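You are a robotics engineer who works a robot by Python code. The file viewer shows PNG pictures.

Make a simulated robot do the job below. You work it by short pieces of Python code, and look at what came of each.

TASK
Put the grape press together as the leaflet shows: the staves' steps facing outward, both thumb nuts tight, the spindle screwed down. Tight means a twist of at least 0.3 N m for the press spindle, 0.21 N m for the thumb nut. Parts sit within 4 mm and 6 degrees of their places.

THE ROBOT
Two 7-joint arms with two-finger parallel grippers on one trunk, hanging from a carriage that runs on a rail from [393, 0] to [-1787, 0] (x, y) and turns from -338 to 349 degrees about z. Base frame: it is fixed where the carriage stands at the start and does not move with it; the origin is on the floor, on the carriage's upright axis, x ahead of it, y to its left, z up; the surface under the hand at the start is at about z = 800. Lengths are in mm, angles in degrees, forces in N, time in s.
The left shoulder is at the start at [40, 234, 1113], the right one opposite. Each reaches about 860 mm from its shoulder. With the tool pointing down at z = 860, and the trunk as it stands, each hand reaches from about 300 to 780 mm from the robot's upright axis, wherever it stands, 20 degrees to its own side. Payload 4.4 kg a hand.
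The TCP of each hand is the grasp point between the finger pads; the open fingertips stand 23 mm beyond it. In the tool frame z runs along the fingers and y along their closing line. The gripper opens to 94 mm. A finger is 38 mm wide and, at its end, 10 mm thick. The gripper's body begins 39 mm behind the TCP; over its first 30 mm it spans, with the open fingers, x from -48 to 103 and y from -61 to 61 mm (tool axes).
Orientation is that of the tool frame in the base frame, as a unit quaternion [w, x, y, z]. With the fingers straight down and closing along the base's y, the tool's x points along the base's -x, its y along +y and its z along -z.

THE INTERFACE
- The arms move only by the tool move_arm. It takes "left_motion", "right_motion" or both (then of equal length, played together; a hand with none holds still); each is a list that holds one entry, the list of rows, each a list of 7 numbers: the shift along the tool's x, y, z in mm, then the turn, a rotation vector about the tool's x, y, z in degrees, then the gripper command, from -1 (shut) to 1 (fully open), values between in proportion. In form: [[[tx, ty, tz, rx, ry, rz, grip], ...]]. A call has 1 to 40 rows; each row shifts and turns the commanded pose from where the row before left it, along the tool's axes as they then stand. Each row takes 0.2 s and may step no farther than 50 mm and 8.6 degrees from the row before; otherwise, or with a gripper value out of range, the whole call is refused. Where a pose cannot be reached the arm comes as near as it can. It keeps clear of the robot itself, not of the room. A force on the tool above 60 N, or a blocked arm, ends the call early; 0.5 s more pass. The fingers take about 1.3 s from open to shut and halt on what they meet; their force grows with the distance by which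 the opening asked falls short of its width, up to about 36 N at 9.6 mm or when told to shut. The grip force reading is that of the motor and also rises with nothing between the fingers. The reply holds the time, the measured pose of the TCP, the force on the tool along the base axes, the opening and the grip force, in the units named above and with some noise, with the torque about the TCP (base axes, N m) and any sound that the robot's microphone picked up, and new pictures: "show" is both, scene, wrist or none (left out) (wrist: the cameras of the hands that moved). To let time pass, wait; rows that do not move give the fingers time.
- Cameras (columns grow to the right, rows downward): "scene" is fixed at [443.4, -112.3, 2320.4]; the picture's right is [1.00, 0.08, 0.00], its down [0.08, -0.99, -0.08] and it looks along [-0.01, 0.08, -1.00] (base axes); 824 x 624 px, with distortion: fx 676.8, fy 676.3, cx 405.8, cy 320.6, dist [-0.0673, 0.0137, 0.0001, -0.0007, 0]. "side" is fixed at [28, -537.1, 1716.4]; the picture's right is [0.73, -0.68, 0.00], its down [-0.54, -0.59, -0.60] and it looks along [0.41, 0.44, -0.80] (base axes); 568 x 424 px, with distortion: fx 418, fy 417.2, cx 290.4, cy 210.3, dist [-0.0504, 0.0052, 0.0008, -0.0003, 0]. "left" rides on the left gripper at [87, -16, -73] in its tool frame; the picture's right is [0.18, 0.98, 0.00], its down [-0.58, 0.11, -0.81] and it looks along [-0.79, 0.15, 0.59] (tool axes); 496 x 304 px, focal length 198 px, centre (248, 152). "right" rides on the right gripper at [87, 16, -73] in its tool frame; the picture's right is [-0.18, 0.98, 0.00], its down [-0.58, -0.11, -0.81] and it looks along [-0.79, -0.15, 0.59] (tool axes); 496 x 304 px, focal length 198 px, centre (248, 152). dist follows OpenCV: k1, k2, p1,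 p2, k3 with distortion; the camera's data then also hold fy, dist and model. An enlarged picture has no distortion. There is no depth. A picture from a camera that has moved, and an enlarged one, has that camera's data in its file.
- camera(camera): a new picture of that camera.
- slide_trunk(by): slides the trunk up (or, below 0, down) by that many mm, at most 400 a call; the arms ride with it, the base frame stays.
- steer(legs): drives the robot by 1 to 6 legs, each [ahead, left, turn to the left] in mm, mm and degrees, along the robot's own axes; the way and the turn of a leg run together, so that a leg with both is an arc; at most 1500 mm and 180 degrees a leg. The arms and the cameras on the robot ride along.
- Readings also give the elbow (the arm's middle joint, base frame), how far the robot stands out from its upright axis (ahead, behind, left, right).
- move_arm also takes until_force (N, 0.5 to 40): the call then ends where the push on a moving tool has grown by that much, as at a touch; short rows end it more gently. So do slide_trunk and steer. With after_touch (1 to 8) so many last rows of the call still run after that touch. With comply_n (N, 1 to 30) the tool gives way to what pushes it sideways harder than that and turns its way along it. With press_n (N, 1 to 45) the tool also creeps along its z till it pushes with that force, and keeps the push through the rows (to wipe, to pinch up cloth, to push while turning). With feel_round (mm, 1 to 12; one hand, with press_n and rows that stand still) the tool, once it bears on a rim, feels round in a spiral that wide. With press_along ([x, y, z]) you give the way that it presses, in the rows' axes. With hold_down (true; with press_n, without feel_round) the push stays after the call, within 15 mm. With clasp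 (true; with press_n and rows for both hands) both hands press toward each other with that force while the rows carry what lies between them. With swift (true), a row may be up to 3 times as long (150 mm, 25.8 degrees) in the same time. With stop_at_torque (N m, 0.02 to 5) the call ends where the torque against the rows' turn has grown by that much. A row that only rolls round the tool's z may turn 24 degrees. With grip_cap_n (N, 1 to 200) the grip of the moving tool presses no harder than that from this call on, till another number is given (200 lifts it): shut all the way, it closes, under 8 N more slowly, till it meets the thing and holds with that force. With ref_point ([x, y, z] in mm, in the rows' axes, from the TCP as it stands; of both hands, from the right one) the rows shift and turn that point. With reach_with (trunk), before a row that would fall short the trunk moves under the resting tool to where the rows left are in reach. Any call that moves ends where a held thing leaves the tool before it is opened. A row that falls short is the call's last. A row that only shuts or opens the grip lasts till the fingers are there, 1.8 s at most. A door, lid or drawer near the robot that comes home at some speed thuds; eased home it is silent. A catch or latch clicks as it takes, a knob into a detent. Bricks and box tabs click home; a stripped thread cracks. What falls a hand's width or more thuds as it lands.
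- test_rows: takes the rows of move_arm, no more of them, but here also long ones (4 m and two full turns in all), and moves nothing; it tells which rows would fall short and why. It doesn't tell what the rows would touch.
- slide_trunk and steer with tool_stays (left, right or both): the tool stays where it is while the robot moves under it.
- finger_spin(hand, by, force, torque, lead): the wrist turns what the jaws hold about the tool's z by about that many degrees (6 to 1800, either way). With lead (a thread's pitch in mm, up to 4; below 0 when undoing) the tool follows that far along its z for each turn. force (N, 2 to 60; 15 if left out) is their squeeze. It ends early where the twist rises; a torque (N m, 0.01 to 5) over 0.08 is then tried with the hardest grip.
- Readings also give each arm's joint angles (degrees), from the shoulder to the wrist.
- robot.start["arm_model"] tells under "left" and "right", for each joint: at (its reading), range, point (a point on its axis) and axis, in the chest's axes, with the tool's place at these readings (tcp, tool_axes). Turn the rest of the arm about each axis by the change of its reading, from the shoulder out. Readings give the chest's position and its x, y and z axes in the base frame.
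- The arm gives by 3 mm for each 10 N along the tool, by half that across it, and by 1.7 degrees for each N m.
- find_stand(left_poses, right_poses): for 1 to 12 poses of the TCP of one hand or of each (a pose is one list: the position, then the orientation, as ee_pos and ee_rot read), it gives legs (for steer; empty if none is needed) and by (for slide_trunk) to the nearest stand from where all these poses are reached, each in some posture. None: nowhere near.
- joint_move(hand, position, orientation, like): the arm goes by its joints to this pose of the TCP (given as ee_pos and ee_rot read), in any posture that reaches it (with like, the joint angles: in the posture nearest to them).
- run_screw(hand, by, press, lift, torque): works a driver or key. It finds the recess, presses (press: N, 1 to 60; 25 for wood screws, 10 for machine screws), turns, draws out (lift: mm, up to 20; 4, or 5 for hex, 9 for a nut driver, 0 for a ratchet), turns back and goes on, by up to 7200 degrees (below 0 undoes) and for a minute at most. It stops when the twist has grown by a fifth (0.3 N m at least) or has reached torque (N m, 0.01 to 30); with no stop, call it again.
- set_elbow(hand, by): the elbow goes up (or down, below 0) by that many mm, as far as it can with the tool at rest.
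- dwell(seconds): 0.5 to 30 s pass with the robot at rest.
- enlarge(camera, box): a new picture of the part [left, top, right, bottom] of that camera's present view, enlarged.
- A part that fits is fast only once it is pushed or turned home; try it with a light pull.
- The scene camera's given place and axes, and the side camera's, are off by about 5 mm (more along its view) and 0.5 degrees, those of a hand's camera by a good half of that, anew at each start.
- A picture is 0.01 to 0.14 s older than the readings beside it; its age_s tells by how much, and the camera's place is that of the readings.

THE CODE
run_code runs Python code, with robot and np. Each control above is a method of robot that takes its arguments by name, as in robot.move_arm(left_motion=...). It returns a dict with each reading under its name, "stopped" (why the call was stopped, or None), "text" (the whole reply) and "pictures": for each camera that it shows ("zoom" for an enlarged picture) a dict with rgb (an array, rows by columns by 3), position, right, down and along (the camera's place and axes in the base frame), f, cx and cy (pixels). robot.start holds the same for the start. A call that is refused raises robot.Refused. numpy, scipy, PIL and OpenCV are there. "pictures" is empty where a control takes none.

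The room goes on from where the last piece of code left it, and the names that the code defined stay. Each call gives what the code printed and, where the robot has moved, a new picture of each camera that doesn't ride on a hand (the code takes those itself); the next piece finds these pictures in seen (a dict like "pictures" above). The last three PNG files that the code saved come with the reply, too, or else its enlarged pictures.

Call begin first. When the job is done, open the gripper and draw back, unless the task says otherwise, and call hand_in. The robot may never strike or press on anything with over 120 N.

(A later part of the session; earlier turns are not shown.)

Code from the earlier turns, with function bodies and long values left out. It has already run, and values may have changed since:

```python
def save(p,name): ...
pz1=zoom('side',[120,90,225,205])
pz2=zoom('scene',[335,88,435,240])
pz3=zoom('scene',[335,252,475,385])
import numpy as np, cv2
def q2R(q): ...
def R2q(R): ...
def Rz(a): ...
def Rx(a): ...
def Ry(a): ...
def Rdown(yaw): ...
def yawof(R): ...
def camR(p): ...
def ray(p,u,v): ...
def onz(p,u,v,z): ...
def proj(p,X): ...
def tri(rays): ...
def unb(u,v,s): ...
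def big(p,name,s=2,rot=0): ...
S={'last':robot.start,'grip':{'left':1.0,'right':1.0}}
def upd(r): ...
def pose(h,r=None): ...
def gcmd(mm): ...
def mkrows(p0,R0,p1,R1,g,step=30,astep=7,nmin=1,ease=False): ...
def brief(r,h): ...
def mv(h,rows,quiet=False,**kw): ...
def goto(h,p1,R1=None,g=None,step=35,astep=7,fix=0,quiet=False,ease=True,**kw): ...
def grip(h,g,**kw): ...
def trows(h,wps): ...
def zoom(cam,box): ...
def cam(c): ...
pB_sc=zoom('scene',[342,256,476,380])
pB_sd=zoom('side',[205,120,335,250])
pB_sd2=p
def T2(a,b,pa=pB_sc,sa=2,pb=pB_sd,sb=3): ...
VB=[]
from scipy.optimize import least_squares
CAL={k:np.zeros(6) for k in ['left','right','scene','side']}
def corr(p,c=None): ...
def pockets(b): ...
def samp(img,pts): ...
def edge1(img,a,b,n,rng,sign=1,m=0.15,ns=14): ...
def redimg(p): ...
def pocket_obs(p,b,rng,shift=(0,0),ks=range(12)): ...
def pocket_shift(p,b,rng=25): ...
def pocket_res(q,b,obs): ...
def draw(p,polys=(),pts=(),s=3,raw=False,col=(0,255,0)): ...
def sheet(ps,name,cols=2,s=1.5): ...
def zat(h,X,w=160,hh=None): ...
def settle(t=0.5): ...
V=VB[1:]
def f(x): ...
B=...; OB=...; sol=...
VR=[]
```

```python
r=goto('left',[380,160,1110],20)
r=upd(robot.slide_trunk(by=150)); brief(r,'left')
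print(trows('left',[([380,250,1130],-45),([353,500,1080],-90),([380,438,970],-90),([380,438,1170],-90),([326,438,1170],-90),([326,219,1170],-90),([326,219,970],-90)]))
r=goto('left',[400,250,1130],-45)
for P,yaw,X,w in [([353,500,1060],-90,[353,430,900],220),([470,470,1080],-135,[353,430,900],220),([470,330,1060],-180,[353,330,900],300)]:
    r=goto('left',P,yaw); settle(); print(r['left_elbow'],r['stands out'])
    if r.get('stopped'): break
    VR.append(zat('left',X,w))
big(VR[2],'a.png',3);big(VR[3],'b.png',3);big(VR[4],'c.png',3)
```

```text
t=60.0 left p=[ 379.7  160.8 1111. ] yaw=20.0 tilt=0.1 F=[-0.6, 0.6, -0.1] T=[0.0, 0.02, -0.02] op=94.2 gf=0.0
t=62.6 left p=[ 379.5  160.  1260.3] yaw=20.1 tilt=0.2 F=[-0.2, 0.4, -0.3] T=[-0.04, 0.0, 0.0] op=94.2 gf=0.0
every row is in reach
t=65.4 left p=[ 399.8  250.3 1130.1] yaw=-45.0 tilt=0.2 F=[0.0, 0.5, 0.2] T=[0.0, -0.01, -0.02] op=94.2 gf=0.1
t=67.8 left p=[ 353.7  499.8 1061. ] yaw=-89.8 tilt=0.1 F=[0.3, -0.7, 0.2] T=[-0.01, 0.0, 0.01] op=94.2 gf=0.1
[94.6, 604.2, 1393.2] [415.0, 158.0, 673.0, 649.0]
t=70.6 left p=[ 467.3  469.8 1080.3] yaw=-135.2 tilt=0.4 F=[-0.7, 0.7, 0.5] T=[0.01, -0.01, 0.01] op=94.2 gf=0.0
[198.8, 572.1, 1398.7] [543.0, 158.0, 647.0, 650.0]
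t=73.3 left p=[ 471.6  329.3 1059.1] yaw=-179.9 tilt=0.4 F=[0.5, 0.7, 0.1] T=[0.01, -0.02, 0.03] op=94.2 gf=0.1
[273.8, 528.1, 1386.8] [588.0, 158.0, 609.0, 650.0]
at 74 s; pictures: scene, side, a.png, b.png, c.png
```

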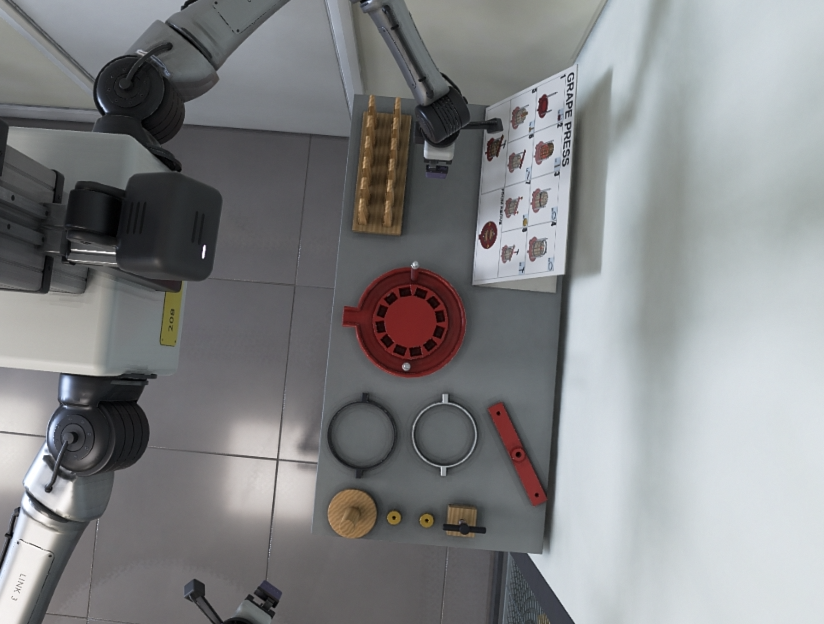

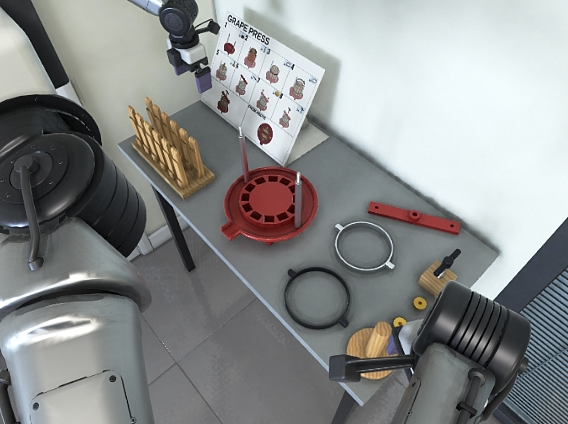

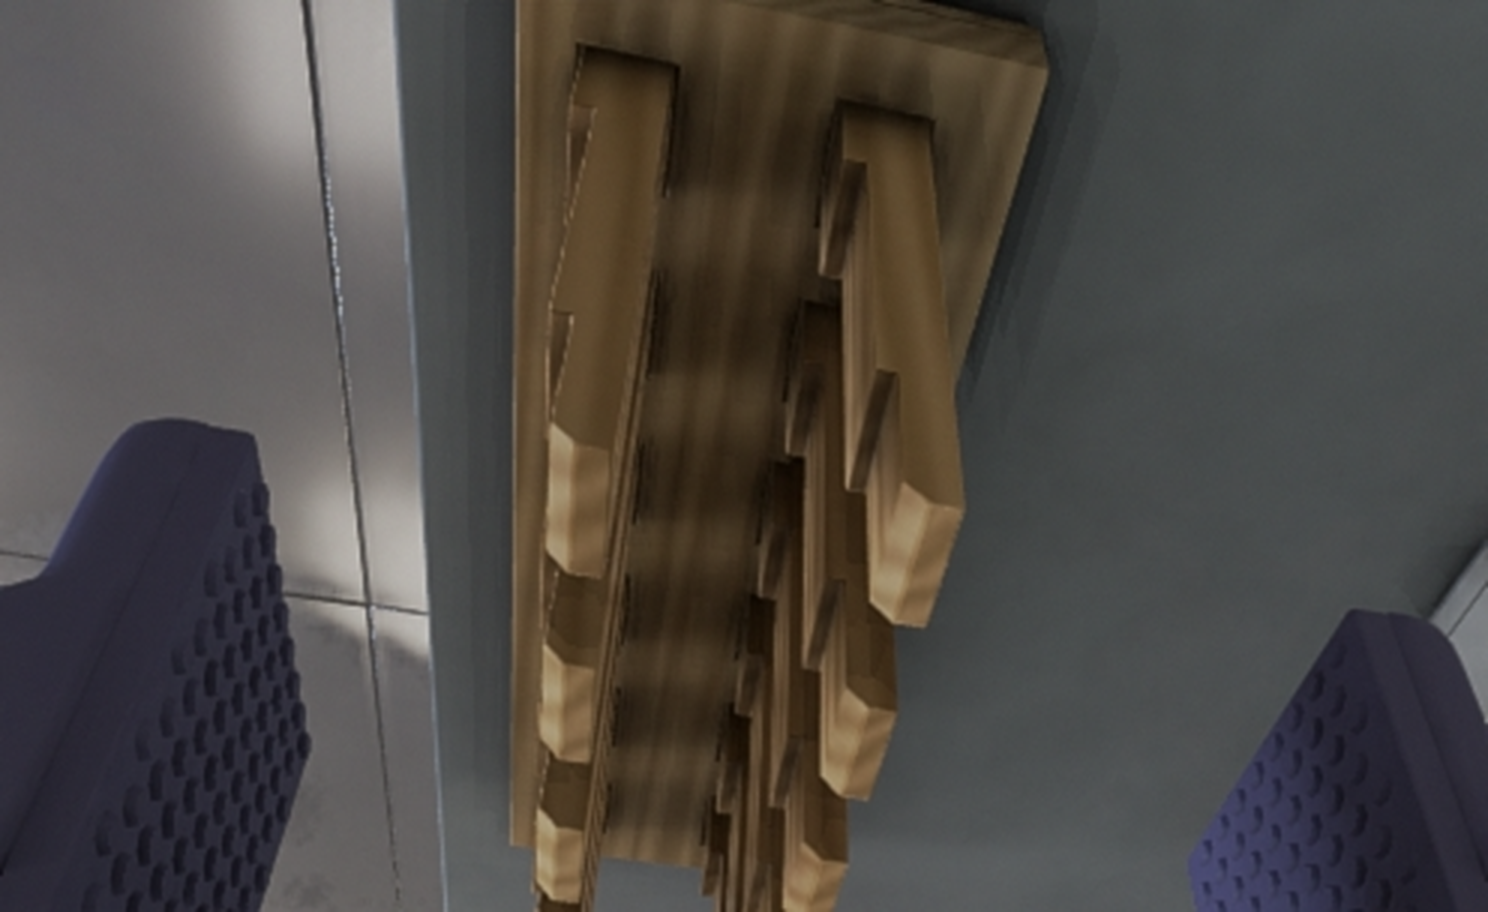

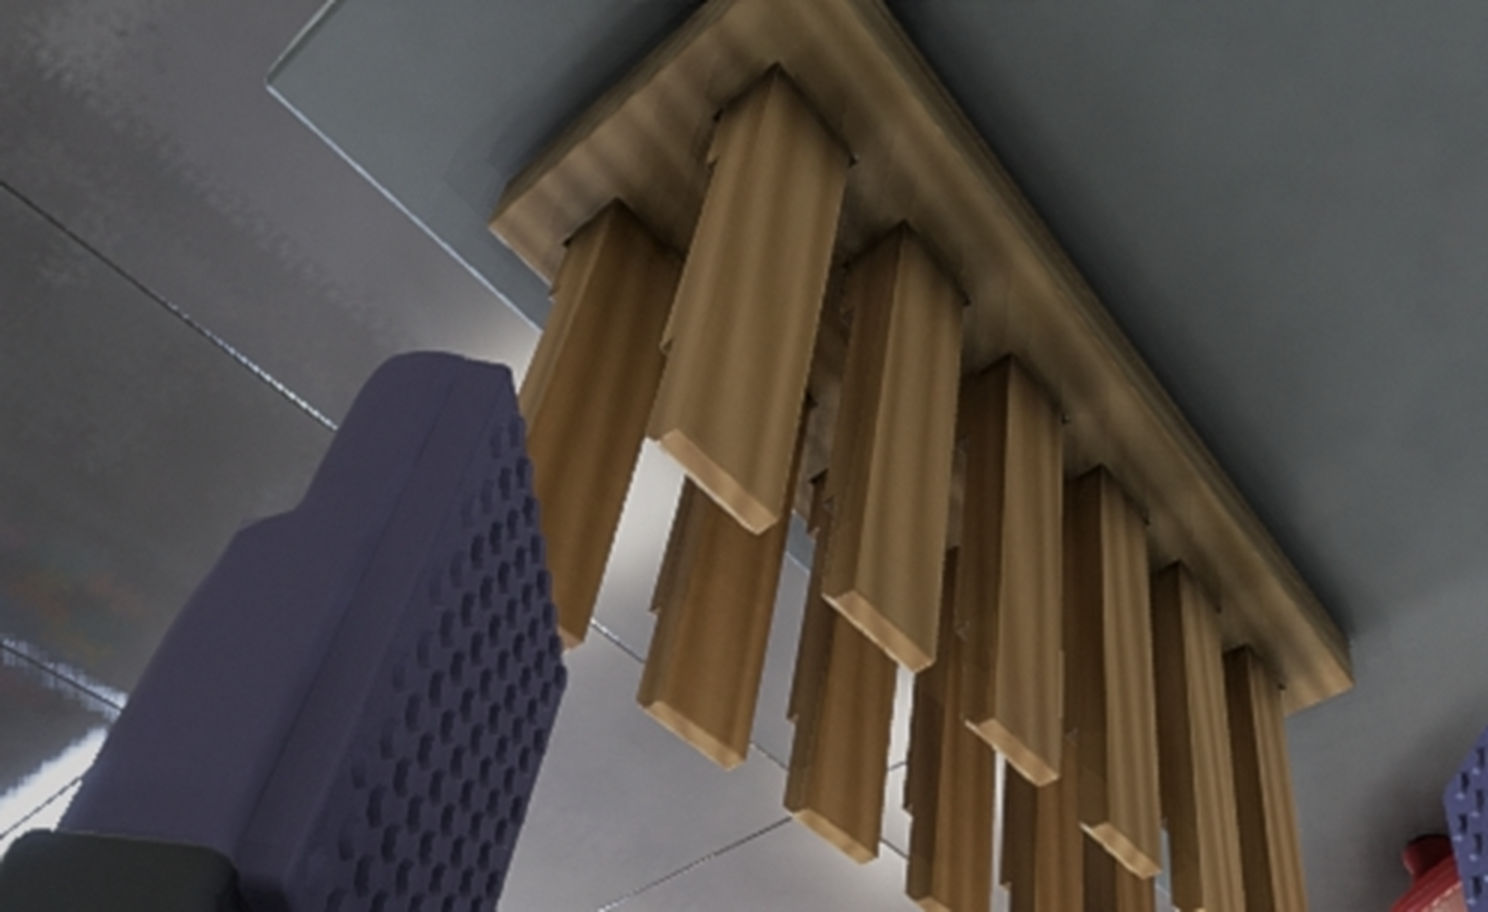

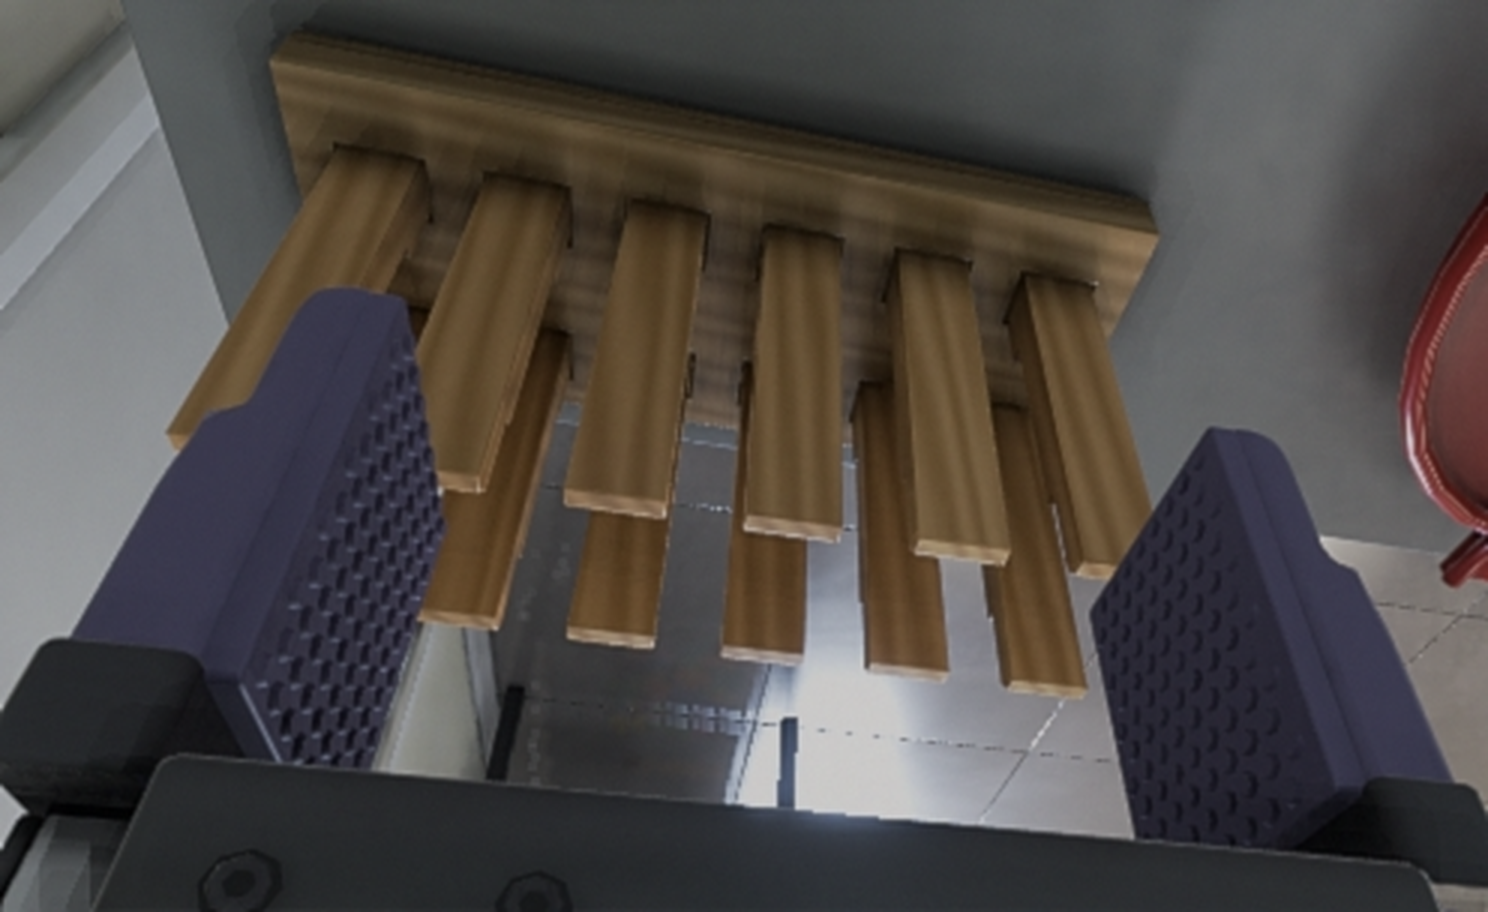

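```python
for p in (pz2,pz3,pB_sc): p['cam']='scene'
for p in (pz1,pB_sd,pB_sd2): p['cam']='side'
names=['x0','y0','ztop','ryaw','px','py','w','t0','t1','t2','t3','hc','h1','h2','rx0','rx1','ry0','ry1','rz','tx','ty','tz','pr','pzt','pzs']
G=dict(zip(names,[329,224,962,0,55,44,24,6,10,14,18,8,35,110,299,408,198,471,822,270,520,803,99,1045,1017]))
def SP(g,row,j,kind,sy):
    t,h={'b':(0,0),'f':(g['t0'],0),'c':(g['t1'],g['hc']),'ui':(g['t1'],g['h1']),'uo':(g['t2'],g['h1']),'li':(g['t2'],g['h2']),'lo':(g['t3'],g['h2'])}[kind]
    return np.array([g['x0'],g['y0'],g['ztop']])+Rz(g['ryaw'])@np.array([row*g['px']-t,j*g['py']+sy*g['w']/2,-h])
def PT(g,k,b=None):
    if k[0]=='R': return np.array([g['rx%d'%k[1]],g['ry%d'%k[2]],g['rz']])
    if k[0]=='T': return np.array([g['tx'],g['ty'],g['tz']])
    if k[0]=='P': return np.r_[B[:2],g['pz'+k[2]]]+Rz(B[3])@np.array([0,k[1]*g['pr'],0])
    return SP(g,*k)
O=[]
def add(p,s,d):
    for k,uv in d.items(): O.append((p,k,np.array(unb(*uv,s))))
add(VR[2],3,{(0,5,'b',1):(611,452),(0,5,'b',-1):(600,575),(0,5,'f',1):(577,447),(0,5,'c',1):(553,422),(0,5,'ui',1):(571,316),(0,5,'uo',1):(553,311),(0,5,'li',1):(593,109),(0,5,'lo',1):(572,105),
 (1,5,'b',1):(961,510),(1,5,'b',-1):(922,627),(1,5,'f',1):(928,504),(1,5,'f',-1):(895,623),(1,5,'c',1):(901,482),(1,5,'c',-1):(869,600),(1,5,'ui',1):(894,374),(1,5,'uo',1):(876,372),(1,5,'uo',-1):(846,489),(1,5,'li',1):(865,164),(1,5,'lo',1):(843,159),(1,5,'lo',-1):(821,273),('R',1,1):(1048,70)})
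add(VR[3],3,{(1,5,'b',1):(677,430),(1,5,'b',-1):(776,521),(1,5,'f',-1):(760,534),(1,5,'f',1):(661,443),(1,4,'b',1):(849,590),(1,4,'b',-1):(932,661),(1,3,'b',1):(990,717),(1,3,'b',-1):(1059,776),(1,2,'b',1):(1103,821),(1,2,'b',-1):(1160,868),(0,4,'b',1):(659,700),(0,4,'b',-1):(745,757),(0,3,'b',1):(805,809),(0,3,'b',-1):(878,855),('R',0,1):(490,226),('R',1,0):(1352,685),('T',):(267,84)})
add(VR[4],3,{(1,3,'b',1):(565,491),(1,3,'b',-1):(667,502),(1,2,'b',1):(744,516),(1,2,'b',-1):(840,527),(1,1,'b',1):(916,541),(1,1,'b',-1):(1009,550),(0,3,'b',1):(568,626),(0,3,'b',-1):(656,635),(0,2,'b',1):(722,646),(0,2,'b',-1):(804,652),(0,1,'b',1):(866,662),(0,1,'b',-1):(948,670),(0,0,'b',1):(1004,680),(0,0,'b',-1):(1086,686),('R',1,1):(272,62),('R',1,0):(1158,234)})
add(VR[0],2.5,{(0,0,'b',-1):(704,461),(0,0,'f',-1):(719,446),(0,0,'c',-1):(742,421),(0,0,'b',1):(764,536),(0,0,'f',1):(779,525),(0,0,'c',1):(795,505),(0,0,'ui',-1):(733,349),(0,0,'uo',-1):(746,340),(0,0,'uo',1):(800,413),(0,0,'li',-1):(728,183),(0,0,'lo',-1):(741,170),(0,0,'lo',1):(792,243),(1,0,'b',-1):(511,575),(1,0,'b',1):(573,637),('R',1,0):(444,281),('R',0,0):(752,43)})
add(pz2,2,{(0,0,'b',-1):(648,1006),(0,0,'b',1):(659,915),(1,0,'b',-1):(862,1023),(1,0,'b',1):(869,932),(0,5,'b',-1):(728,152),(0,5,'b',1):(737,62),(1,5,'b',-1):(943,169),(1,5,'b',1):(950,79),('R',0,0):(558,1166),('R',1,0):(953,1198),('R',0,1):(650,197),('R',1,1):(1038,228),('T',):(572,50)})
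add(pz1,2.5,{(0,0,'b',-1):(769,567),(0,0,'b',1):(722,519),(1,0,'b',-1):(931,471),(1,0,'b',1):(884,428),(0,5,'b',-1):(358,177),(0,5,'b',1):(319,140),(1,5,'b',-1):(515,100),(1,5,'b',1):(475,63),('R',0,0):(808,960),('R',1,0):(1100,775),('R',0,1):(337,482),('T',):(210,495)})
add(VB[3],1.1,{('P',1,'t'):(298,250),('P',1,'s'):(300,177)}); add(VB[6],1.1,{('P',-1,'t'):(486,304),('P',-1,'s'):(475,250)}); add(VB[8],1.1,{('P',1,'t'):(297,185),('P',1,'s'):(298,131)})
add(pB_sc,2,{('P',1,'t'):(891,69),('P',1,'s'):(887,92),('P',-1,'t'):(798,1112),('P',-1,'s'):(797,1115)})
add(pB_sd,3,{('P',1,'t'):(562,63),('P',1,'s'):(574,149),('P',-1,'t'):(1128,517),('P',-1,'s'):(1127,601)})
def f(x,usepk):
    g=dict(zip(names,x)); c={'left':CAL['left'],'scene':x[-12:-6],'side':x[-6:]}; out=[]; cache={}
    for p,k,uv in O:
        if id(p) not in cache: cache[id(p)]=corr(p,c[p['cam']])
        out+=list(proj(cache[id(p)],PT(g,k))[0]-uv)
    if usepk:
        out+=list(pocket_res(corr(pB_sc,c['scene']),B,o1))+list(pocket_res(corr(pB_sd2,c['side']),B,o2))
    for k in('scene','side'): out+=list(c[k][:3]/6)+list(c[k][3:]/0.5)
    return np.array(out)
x=np.r_[[G[n] for n in names],np.zeros(12)]
sol=least_squares(f,x,args=(False,),loss='soft_l1'); CAL['scene']=sol.x[-12:-6]; CAL['side']=sol.x[-6:]
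o1=pocket_obs(pB_sc,B,4); o2=pocket_obs(pB_sd2,B,4); print(len(o1),len(o2))
sol=least_squares(f,sol.x,args=(True,),loss='soft_l1'); CAL['scene']=sol.x[-12:-6]; CAL['side']=sol.x[-6:]
G=dict(zip(names,sol.x)); print({k:round(float(v),1) for k,v in G.items()}); print(CAL, np.median(np.abs(sol.fun)))
for i,(p,k,uv) in enumerate(O):
    e=sol.fun[2*i:2*i+2]
    if np.abs(e).max()>2: print(p['cam'],k,e)
```

```text
48 20
{'x0': 328.9, 'y0': 228.8, 'ztop': 955.6, 'ryaw': -0.1, 'px': 55.0, 'py': 44.9, 'w': 24.3, 't0': 4.8, 't1': 9.6, 't2': 13.3, 't3': 18.2, 'hc': 3.7, 'h1': 34.0, 'h2': 109.2, 'rx0': 297.6, 'rx1': 407.1, 'ry0': 201.7, 'ry1': 480.6, 'rz': 821.3, 'tx': 268.9, 'ty': 530.8, 'tz': 798.4, 'pr': 100.0, 'pzt': 1041.5, 'pzs': 1013.2}
{'left': array([ 2.82, -1.1 , -1.84, -0.16,  0.08, -0.04]), 'right': array([0., 0., 0., 0., 0., 0.]), 'scene': array([  1.95,   1.85, -11.56,   0.23,   0.06,  -0.21]), 'side': array([-2.61, -0.14, 17.05,  0.  , -0.24, -0.1 ])} 0.4679468878385817
left (1, 5, 'b', 1) [0.58 2.3 ]
left (1, 5, 'b', -1) [0.99 2.37]
left (1, 5, 'f', 1) [-0.34  2.32]
left (1, 4, 'b', 1) [1.64 2.11]
left (1, 4, 'b', -1) [0.37 2.47]
left (1, 3, 'b', 1) [1.03 2.01]
left (1, 2, 'b', -1) [-0.21  2.12]
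left (0, 4, 'b', -1) [0.14 2.86]
left (0, 3, 'b', -1) [-0.27  2.13]
left (0, 0, 'b', 1) [ 2.46 -1.19]
left (0, 0, 'c', -1) [-0.57  3.19]
scene (0, 0, 'b', 1) [-2.36 -1.29]
left ('P', 1, 't') [-3.62  0.21]
left ('P', 1, 's') [-3.24  0.42]
left ('P', -1, 't') [1.   2.05]
left ('P', 1, 't') [-1.27 -4.68]
at 74 s; pictures: none, as the robot has not moved
```

```python
settle()
p=cam('left'); p['cam']='left'; q=corr(p); P,R=pose('left')
def intool(q,u,v,axis,val,P,R):
    o,d=ray(q,u,v); o=R.T@(o-P); d=R.T@d; return o+d*(val-o[axis])/d[axis]
print('cam in tool',R.T@(q['position']-P))
for n,uv in dict(tipin=(408,193),tipout=(365,192),step0=(330,250),step1=(311,253),topout=(243,368),carb=(226,370),cart=(195,420),carin=(305,376),Rtipin=(815,262),Rtipout=(850,268),Rstep=(890,335),Rtop=(933,440),Rcar=(948,443),Rcart=(969,490)).items():
    print(n,intool(q,*unb(*uv,2.5),0,19,P,R))
for n,uv in dict(farL=(429,312),farR=(755,352)).items(): print(n,intool(q,*unb(*uv,2.5),0,-19,P,R))
for n,uv in dict(railL=(290,427),railR=(925,482)).items(): print(n,intool(q,*unb(*uv,2.5),2,-39,P,R))
z=zoom('side',[150,0,230,100]); big(z,'a.png',2.5)
z=zoom('scene',[405,100,515,185]); big(z,'b.png',1.5)
```

```text
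cam in tool [ 89.84 -15.37 -75.2 ]
tipin [ 19.   -49.34  21.75]
tipout [ 19.   -57.64  19.76]
step0 [ 19.   -58.43   0.59]
step1 [ 19.   -61.28  -0.93]
topout [ 19.   -61.73 -28.26]
carb [ 19.   -63.84 -28.95]
cart [ 19.   -64.02 -37.97]
carin [ 19.   -52.7  -28.56]
Rtipin [19.   46.48 19.98]
Rtipout [19.   55.82 19.78]
Rstep [19.   59.19 -1.72]
Rtop [ 19.    58.83 -28.46]
Rcar [ 19.    61.93 -28.79]
Rcart [ 19.    61.99 -38.41]
farL [-19.   -49.44  21.98]
farR [-19.    47.39  22.27]
railL [ 21.36 -50.34 -39.  ]
railR [ 21.67  50.81 -39.  ]
at 74 s; pictures: scene, side, a.png, b.png
```

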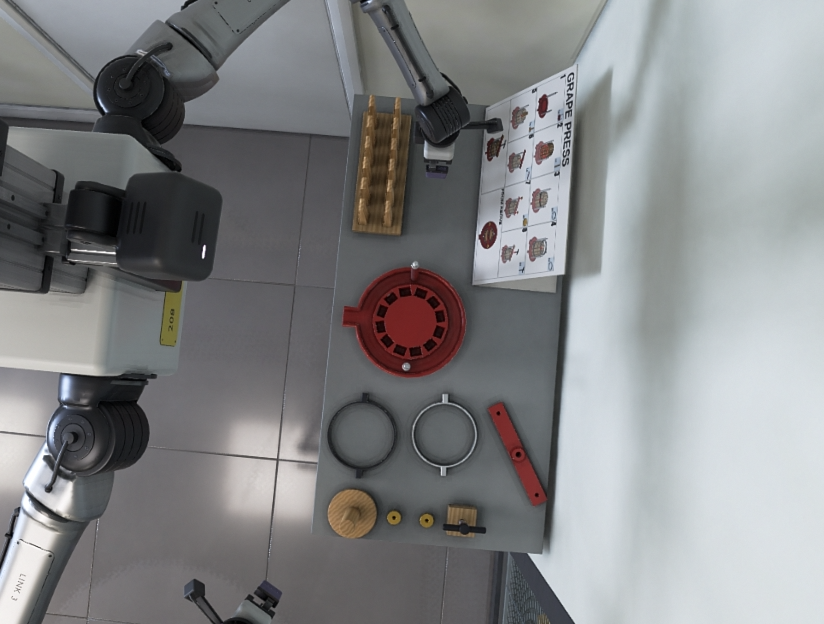

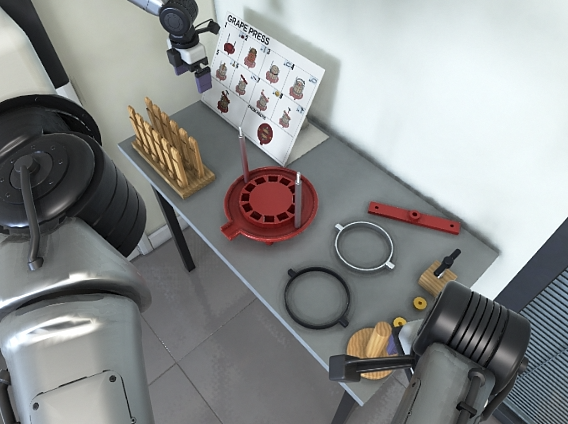

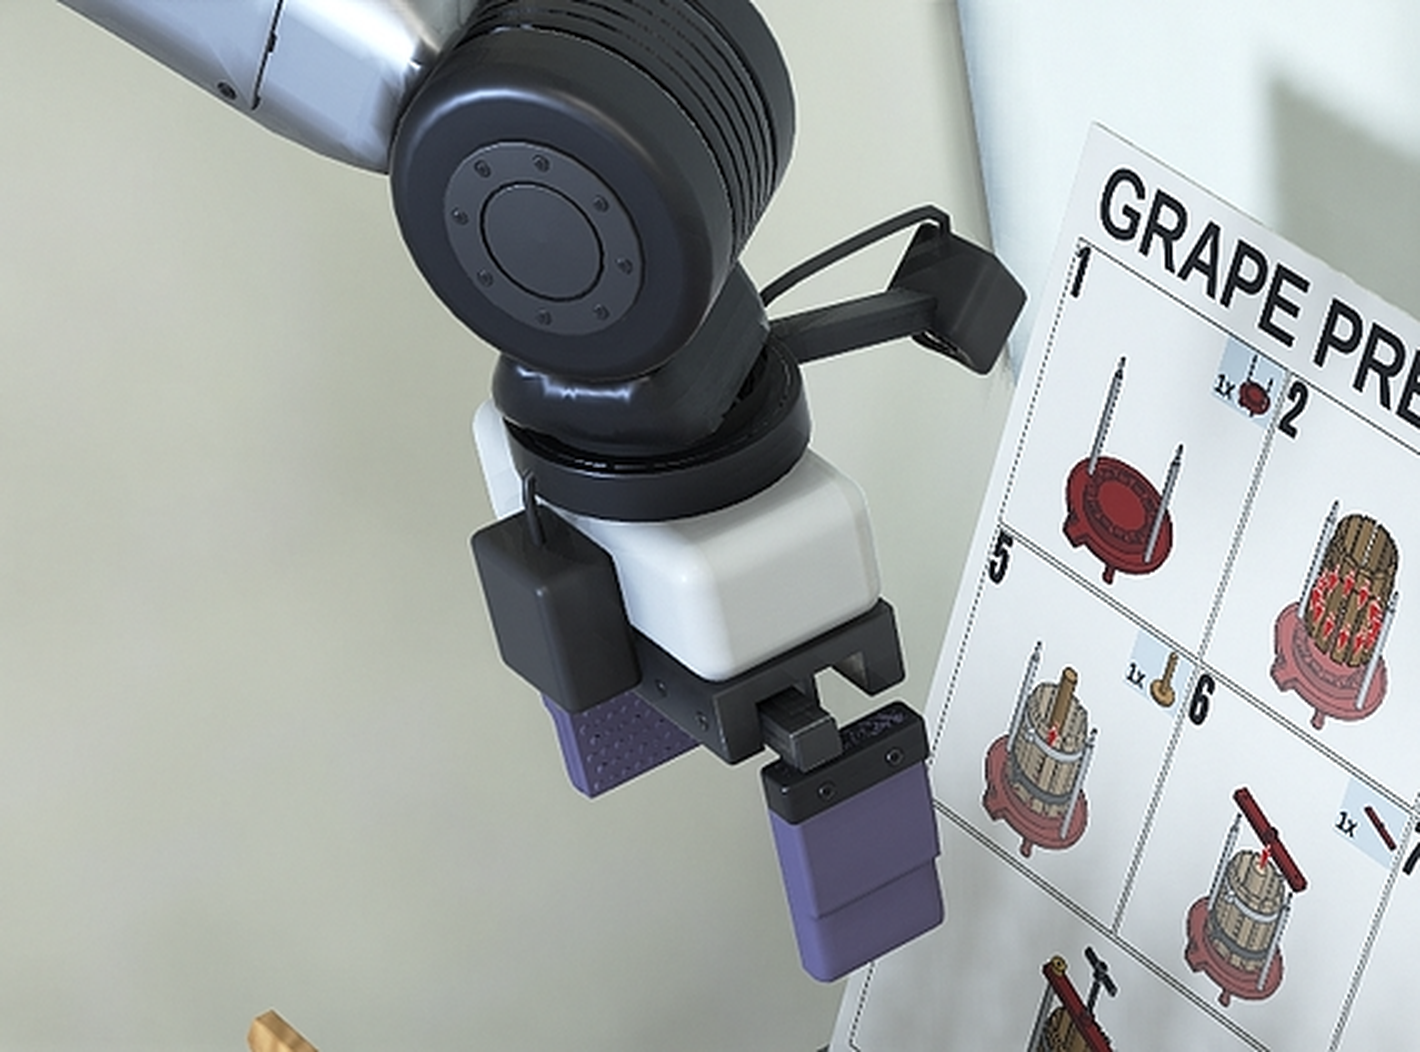

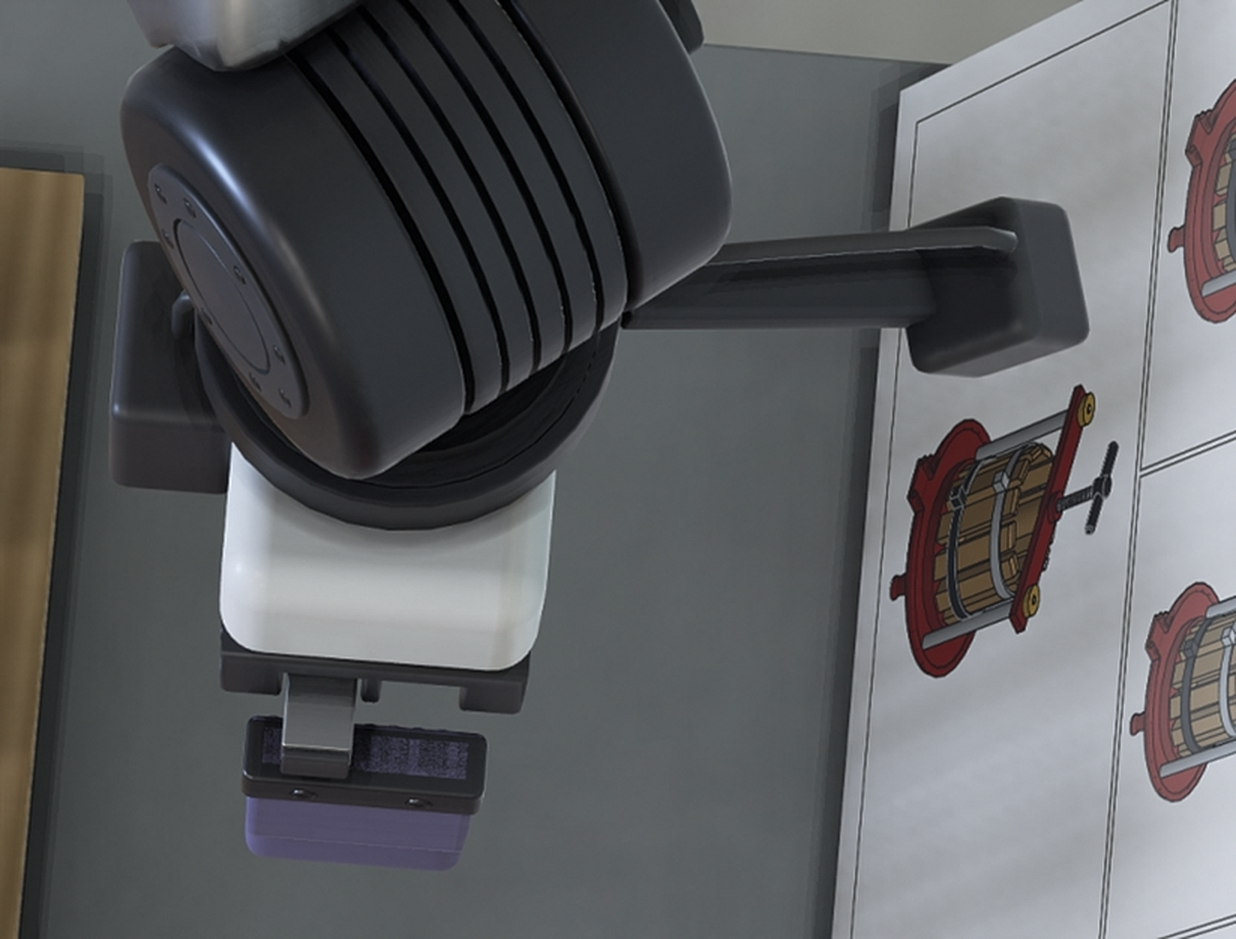

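```python
def stave_polys(T,R,L=150,g=None):
    """T: top of back face centre; R cols: outward, tangential, up"""
    prof=[(0,0),(5,0),(9.8,4),(9.8,34),(13.6,34),(13.6,109.2),(18,109.2),(18,L),(0,L)]
    return [np.array([T+R@np.array([t,s*12,-h]) for t,h in prof]) for s in(-1,1)]
def rackT(row,j): return SP(G,row,j,'b',0)
P=rackT(1,5)+np.array([-5,6,0])
r=goto('left',[420,420,1060],-120,g=gcmd(34))
r=goto('left',P+[0,0,40],-90,fix=1); settle()
z=zat('left',rackT(1,5)-[0,0,40],220)
draw(z,stave_polys(rackT(1,5),Rz(180))+stave_polys(rackT(0,5),Rz(180)),s=3).save('a.png')
print(S['last']['stands out'])
```

```text
t=76.9 left p=[ 421.3  420.6 1061.2] yaw=-120.3 tilt=0.2 F=[-0.1, -0.1, 0.3] T=[-0.03, -0.02, -0.02] op=34.4 gf=0.1
t=79.4 left p=[379.5 459.3 995.9] yaw=-90.0 tilt=0.1 F=[0.6, -0.8, 0.5] T=[0.01, 0.01, -0.01] op=34.4 gf=0.0
[438.0, 158.0, 659.0, 650.0]
at 80 s; pictures: scene, side, a.png
```

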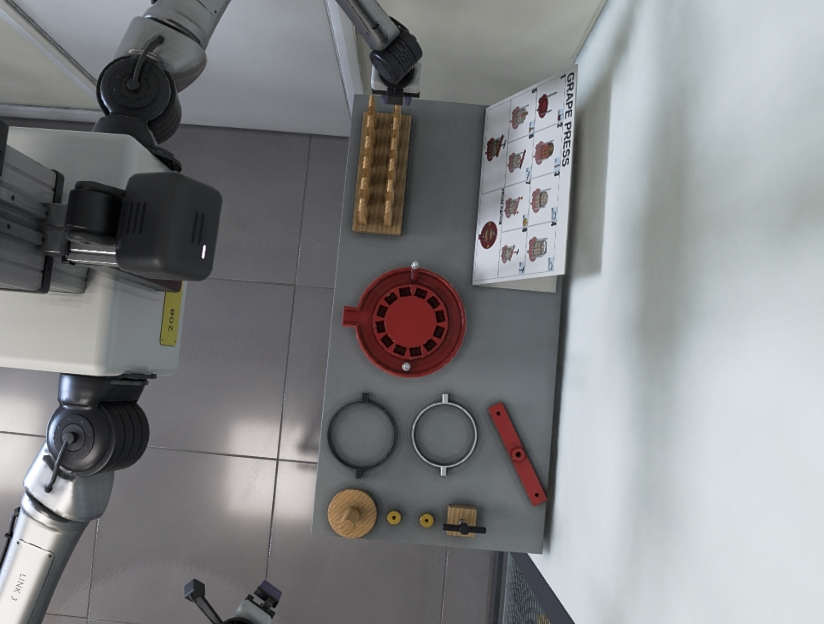

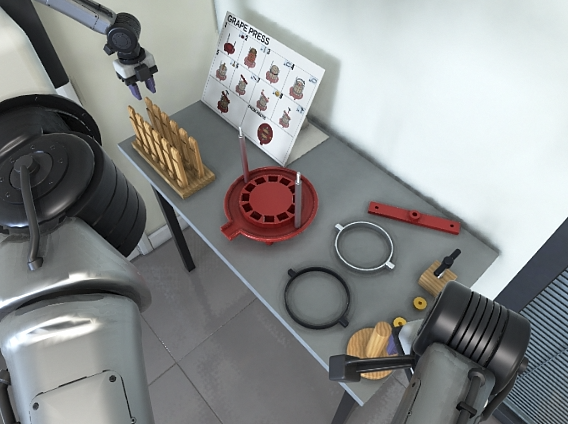

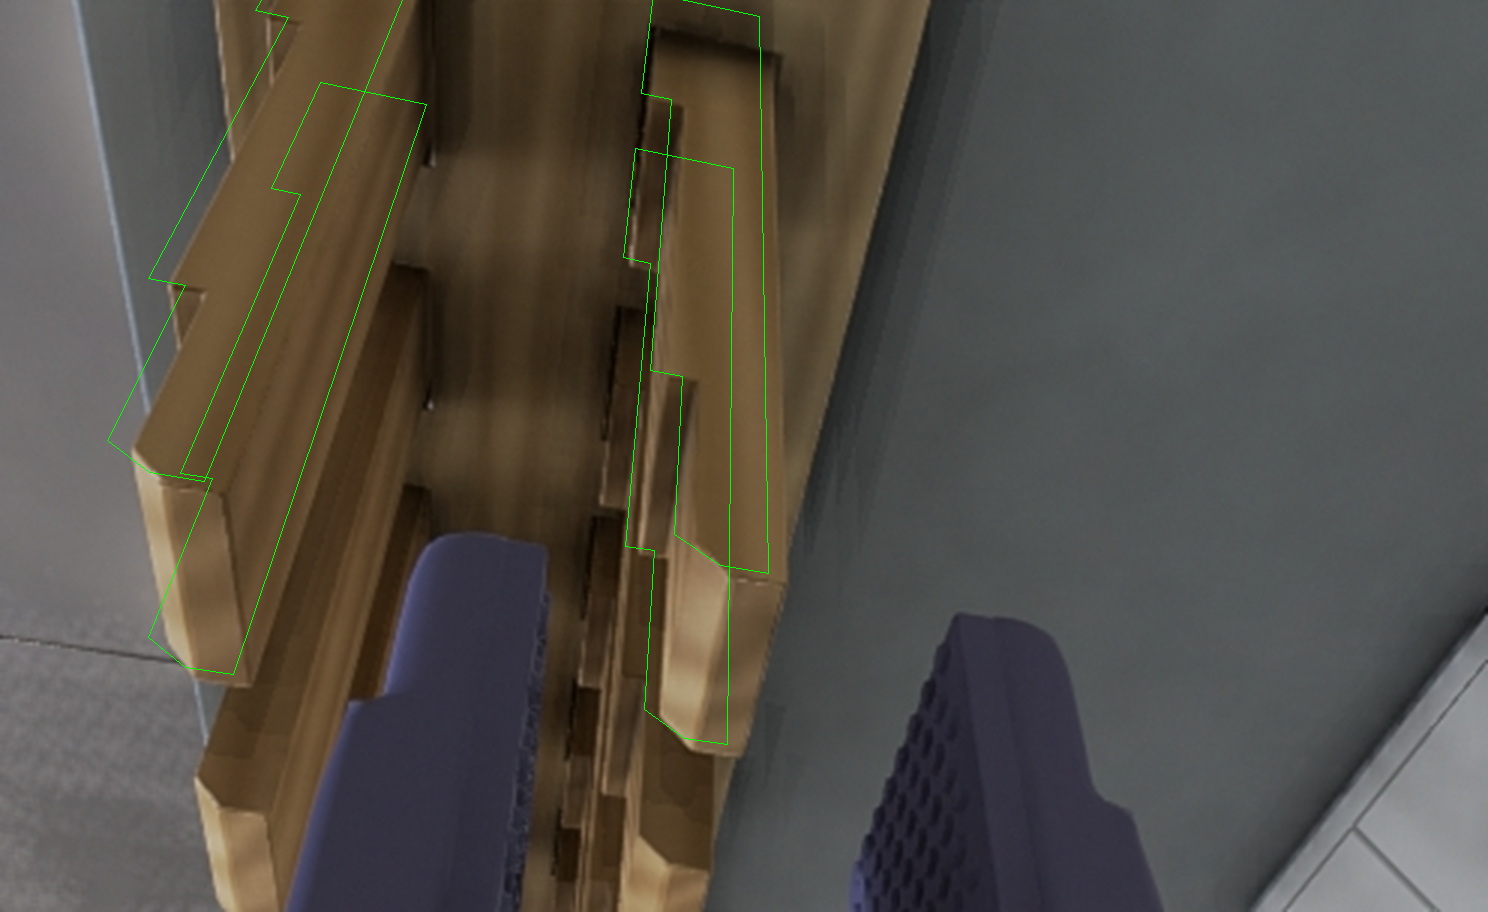

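```python
P=rackT(1,5)+np.array([-5+1.3,6,8.5])
r=goto('left',P,-90,step=10,until_force=6)
r=goto('left',P,-90)
r=grip('left',-1); settle(); brief(S['last'],'left')
z1=zat('left',rackT(1,5)-[0,0,60],220)
r=goto('left',pose('left')[0]+[0,0,30],None,step=6,until_force=8)
settle(); brief(S['last'],'left')
z2=zat('left',rackT(1,5)-[0,0,40],220)
sheet([z1,z2],'a.png',1,2.4)
```

```text
t=81.8 left p=[380.4 458.4 964. ] yaw=-90.2 tilt=0.3 F=[0.1, -0.2, 0.5] T=[0.01, 0.01, 0.02] op=34.4 gf=0.0
t=82.3 left p=[380.1 460.3 964.6] yaw=-90.2 tilt=0.3 F=[0.2, 1.7, 0.7] T=[0.02, 0.01, -0.01] op=34.4 gf=0.1
t=83.3 left p=[381.6 459.9 964.3] yaw=-90.2 tilt=0.3 F=[0.3, 0.2, 0.7] T=[-0.03, 0.02, -0.03] op=9.0 gf=36.3
t=83.8 left p=[381.7 459.9 964.3] yaw=-90.2 tilt=0.2 F=[-0.7, 0.6, 0.7] T=[-0.02, 0.03, 0.02] op=9.0 gf=36.3
t=85.7 left p=[380.6 458.8 994.3] yaw=-90.2 tilt=0.3 F=[0.4, -0.8, -0.1] T=[0.02, 0.02, 0.0] op=9.0 gf=36.4
t=86.2 left p=[380.6 458.9 994.2] yaw=-90.2 tilt=0.3 F=[0.3, 1.2, -0.4] T=[0.01, 0.01, 0.02] op=9.0 gf=36.1
at 86 s; pictures: scene, side, a.png
```

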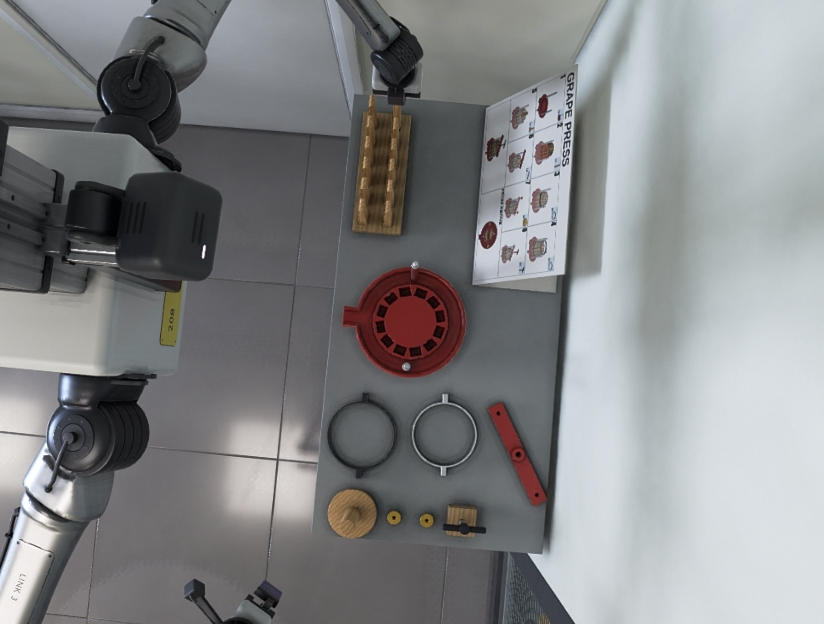

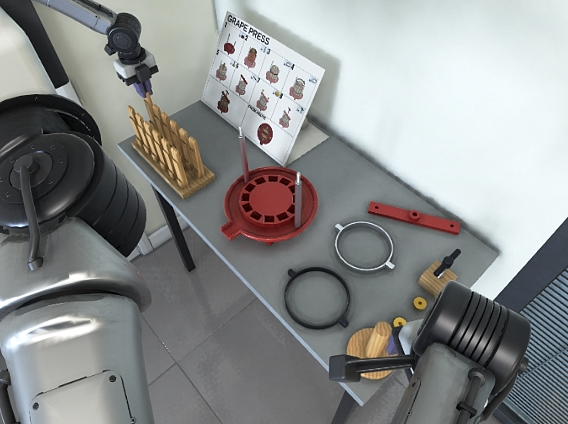

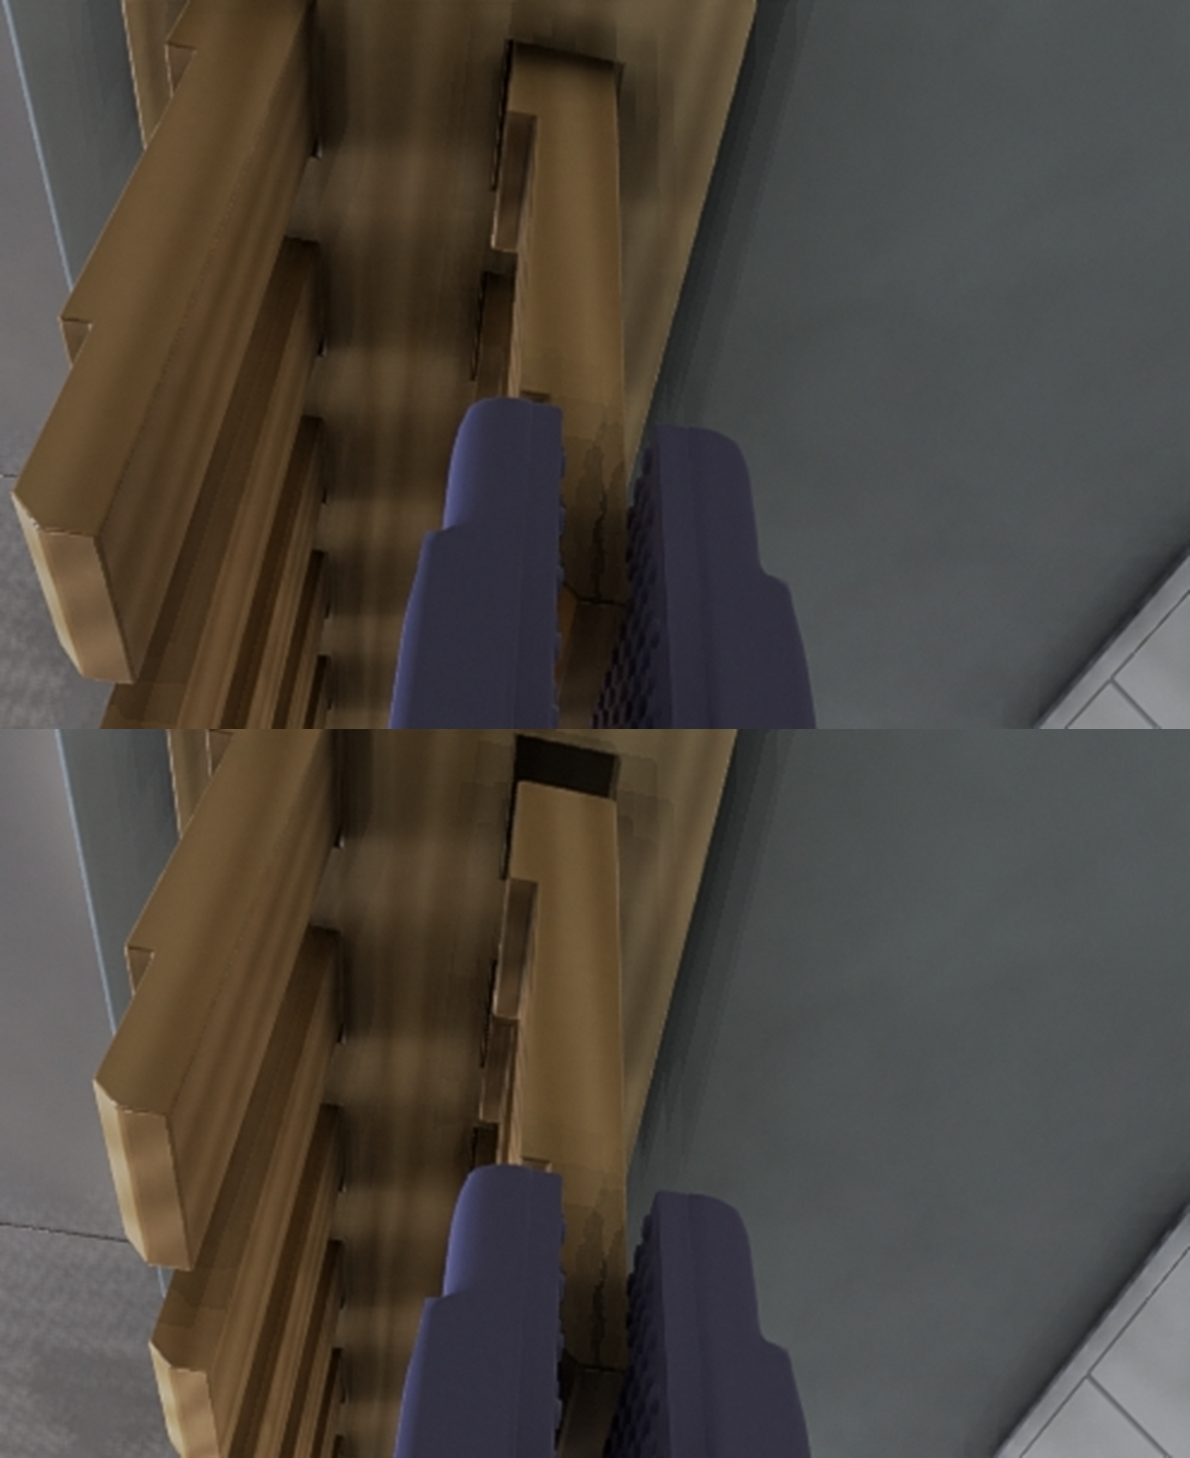

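```python
r=goto('left',[380,459,1140],-90)
r=goto('left',[490,280,1140],-90); settle()
zs=zoom('left',[180,0,300,74]); zs['cam']='left'; zs['tool']=pose('left'); big(zs,'a.png',3)
Pp,Rp=pose('left')
zsd=zat('side',Pp-[0,0,70],100,110); big(zsd,'b.png',2.5)
for d in [(0,0),(0,0),(1,0),(1,0),(1,0),(-1,0),(-1,0),(-1,0),(0,1),(0,1),(0,1),(0,-1),(0,-1),(0,-1)]:
    r=mv('left',[[d[0],d[1],0,0,0,0,-1]],quiet=True); a=pose('left')[0]; settle(); b=pose('left')[0]
    print(d,Rp.T@(a-Pp),Rp.T@(b-Pp),S['last']['left_ee_rot'],S['last']['chest position'])
```

```text
t=88.1 left p=[ 379.7  457.1 1139.1] yaw=-90.2 tilt=0.3 F=[0.1, -0.3, -1.4] T=[0.02, -0.01, -0.03] op=9.0 gf=35.8
t=90.2 left p=[ 490.4  282.1 1142.9] yaw=-89.5 tilt=0.0 F=[0.3, -0.4, -1.0] T=[0.0, 0.0, 0.05] op=9.0 gf=36.4
(0, 0) [0.1 0.  0. ] [ 0.1  0.1 -0.1] [0.0, 0.704, 0.71, 0.0] [1.4, -0.4, 1417.1]
(0, 0) [ 0.1  0.1 -0.1] [ 0.1  0.  -0.1] [0.0, 0.704, 0.71, 0.0] [1.4, -0.4, 1417.1]
(1, 0) [0.69 0.71 0.5 ] [0.59 0.71 0.6 ] [0.0, 0.704, 0.71, 0.0] [1.4, -0.4, 1417.1]
(1, 0) [1.38 2.21 0.9 ] [1.58 2.21 0.9 ] [0.0, 0.704, 0.71, 0.0] [1.4, -0.4, 1417.1]
(1, 0) [2.69 0.82 1.8 ] [2.59 0.82 1.9 ] [0.0, 0.704, 0.71, 0.0] [1.4, -0.4, 1417.1]
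(-1, 0) [0.89 1.71 1.2 ] [0.99 1.61 1.3 ] [0.0, 0.704, 0.71, 0.0] [1.4, -0.4, 1417.1]
(-1, 0) [0.99 1.61 1.3 ] [1.2  0.51 1.5 ] [0.0, 0.704, 0.71, 0.0] [1.4, -0.4, 1417.1]
(-1, 0) [-0.51  1.4   1.3 ] [-0.41  1.4   1.3 ] [0.0, 0.704, 0.71, 0.0] [1.4, -0.4, 1417.1]
(0, 1) [-0.51  1.7   1.8 ] [-0.71  1.49  1.9 ] [0.0, 0.704, 0.71, 0.0] [1.4, -0.4, 1417.1]
(0, 1) [0.68 2.91 0.5 ] [0.68 2.91 0.5 ] [0.0, 0.704, 0.71, 0.0] [1.4, -0.4, 1417.1]
(0, 1) [0.87 3.71 0.6 ] [0.87 3.71 0.7 ] [0.0, 0.704, 0.71, 0.0] [1.4, -0.4, 1417.1]
(0, -1) [-1.33  3.79  1.  ] [-1.23  3.79  1.2 ] [0.0, 0.704, 0.71, 0.0] [1.4, -0.4, 1417.1]
(0, -1) [-1.42  2.69  0.8 ] [-1.32  2.69  1.  ] [0.0, 0.704, 0.71, 0.0] [1.4, -0.4, 1417.1]
(0, -1) [-1.31  1.09  2.3 ] [-1.21  1.19  2.3 ] [0.0, 0.704, 0.71, 0.0] [1.4, -0.4, 1417.1]
at 104 s; pictures: scene, side, a.png, b.png
```

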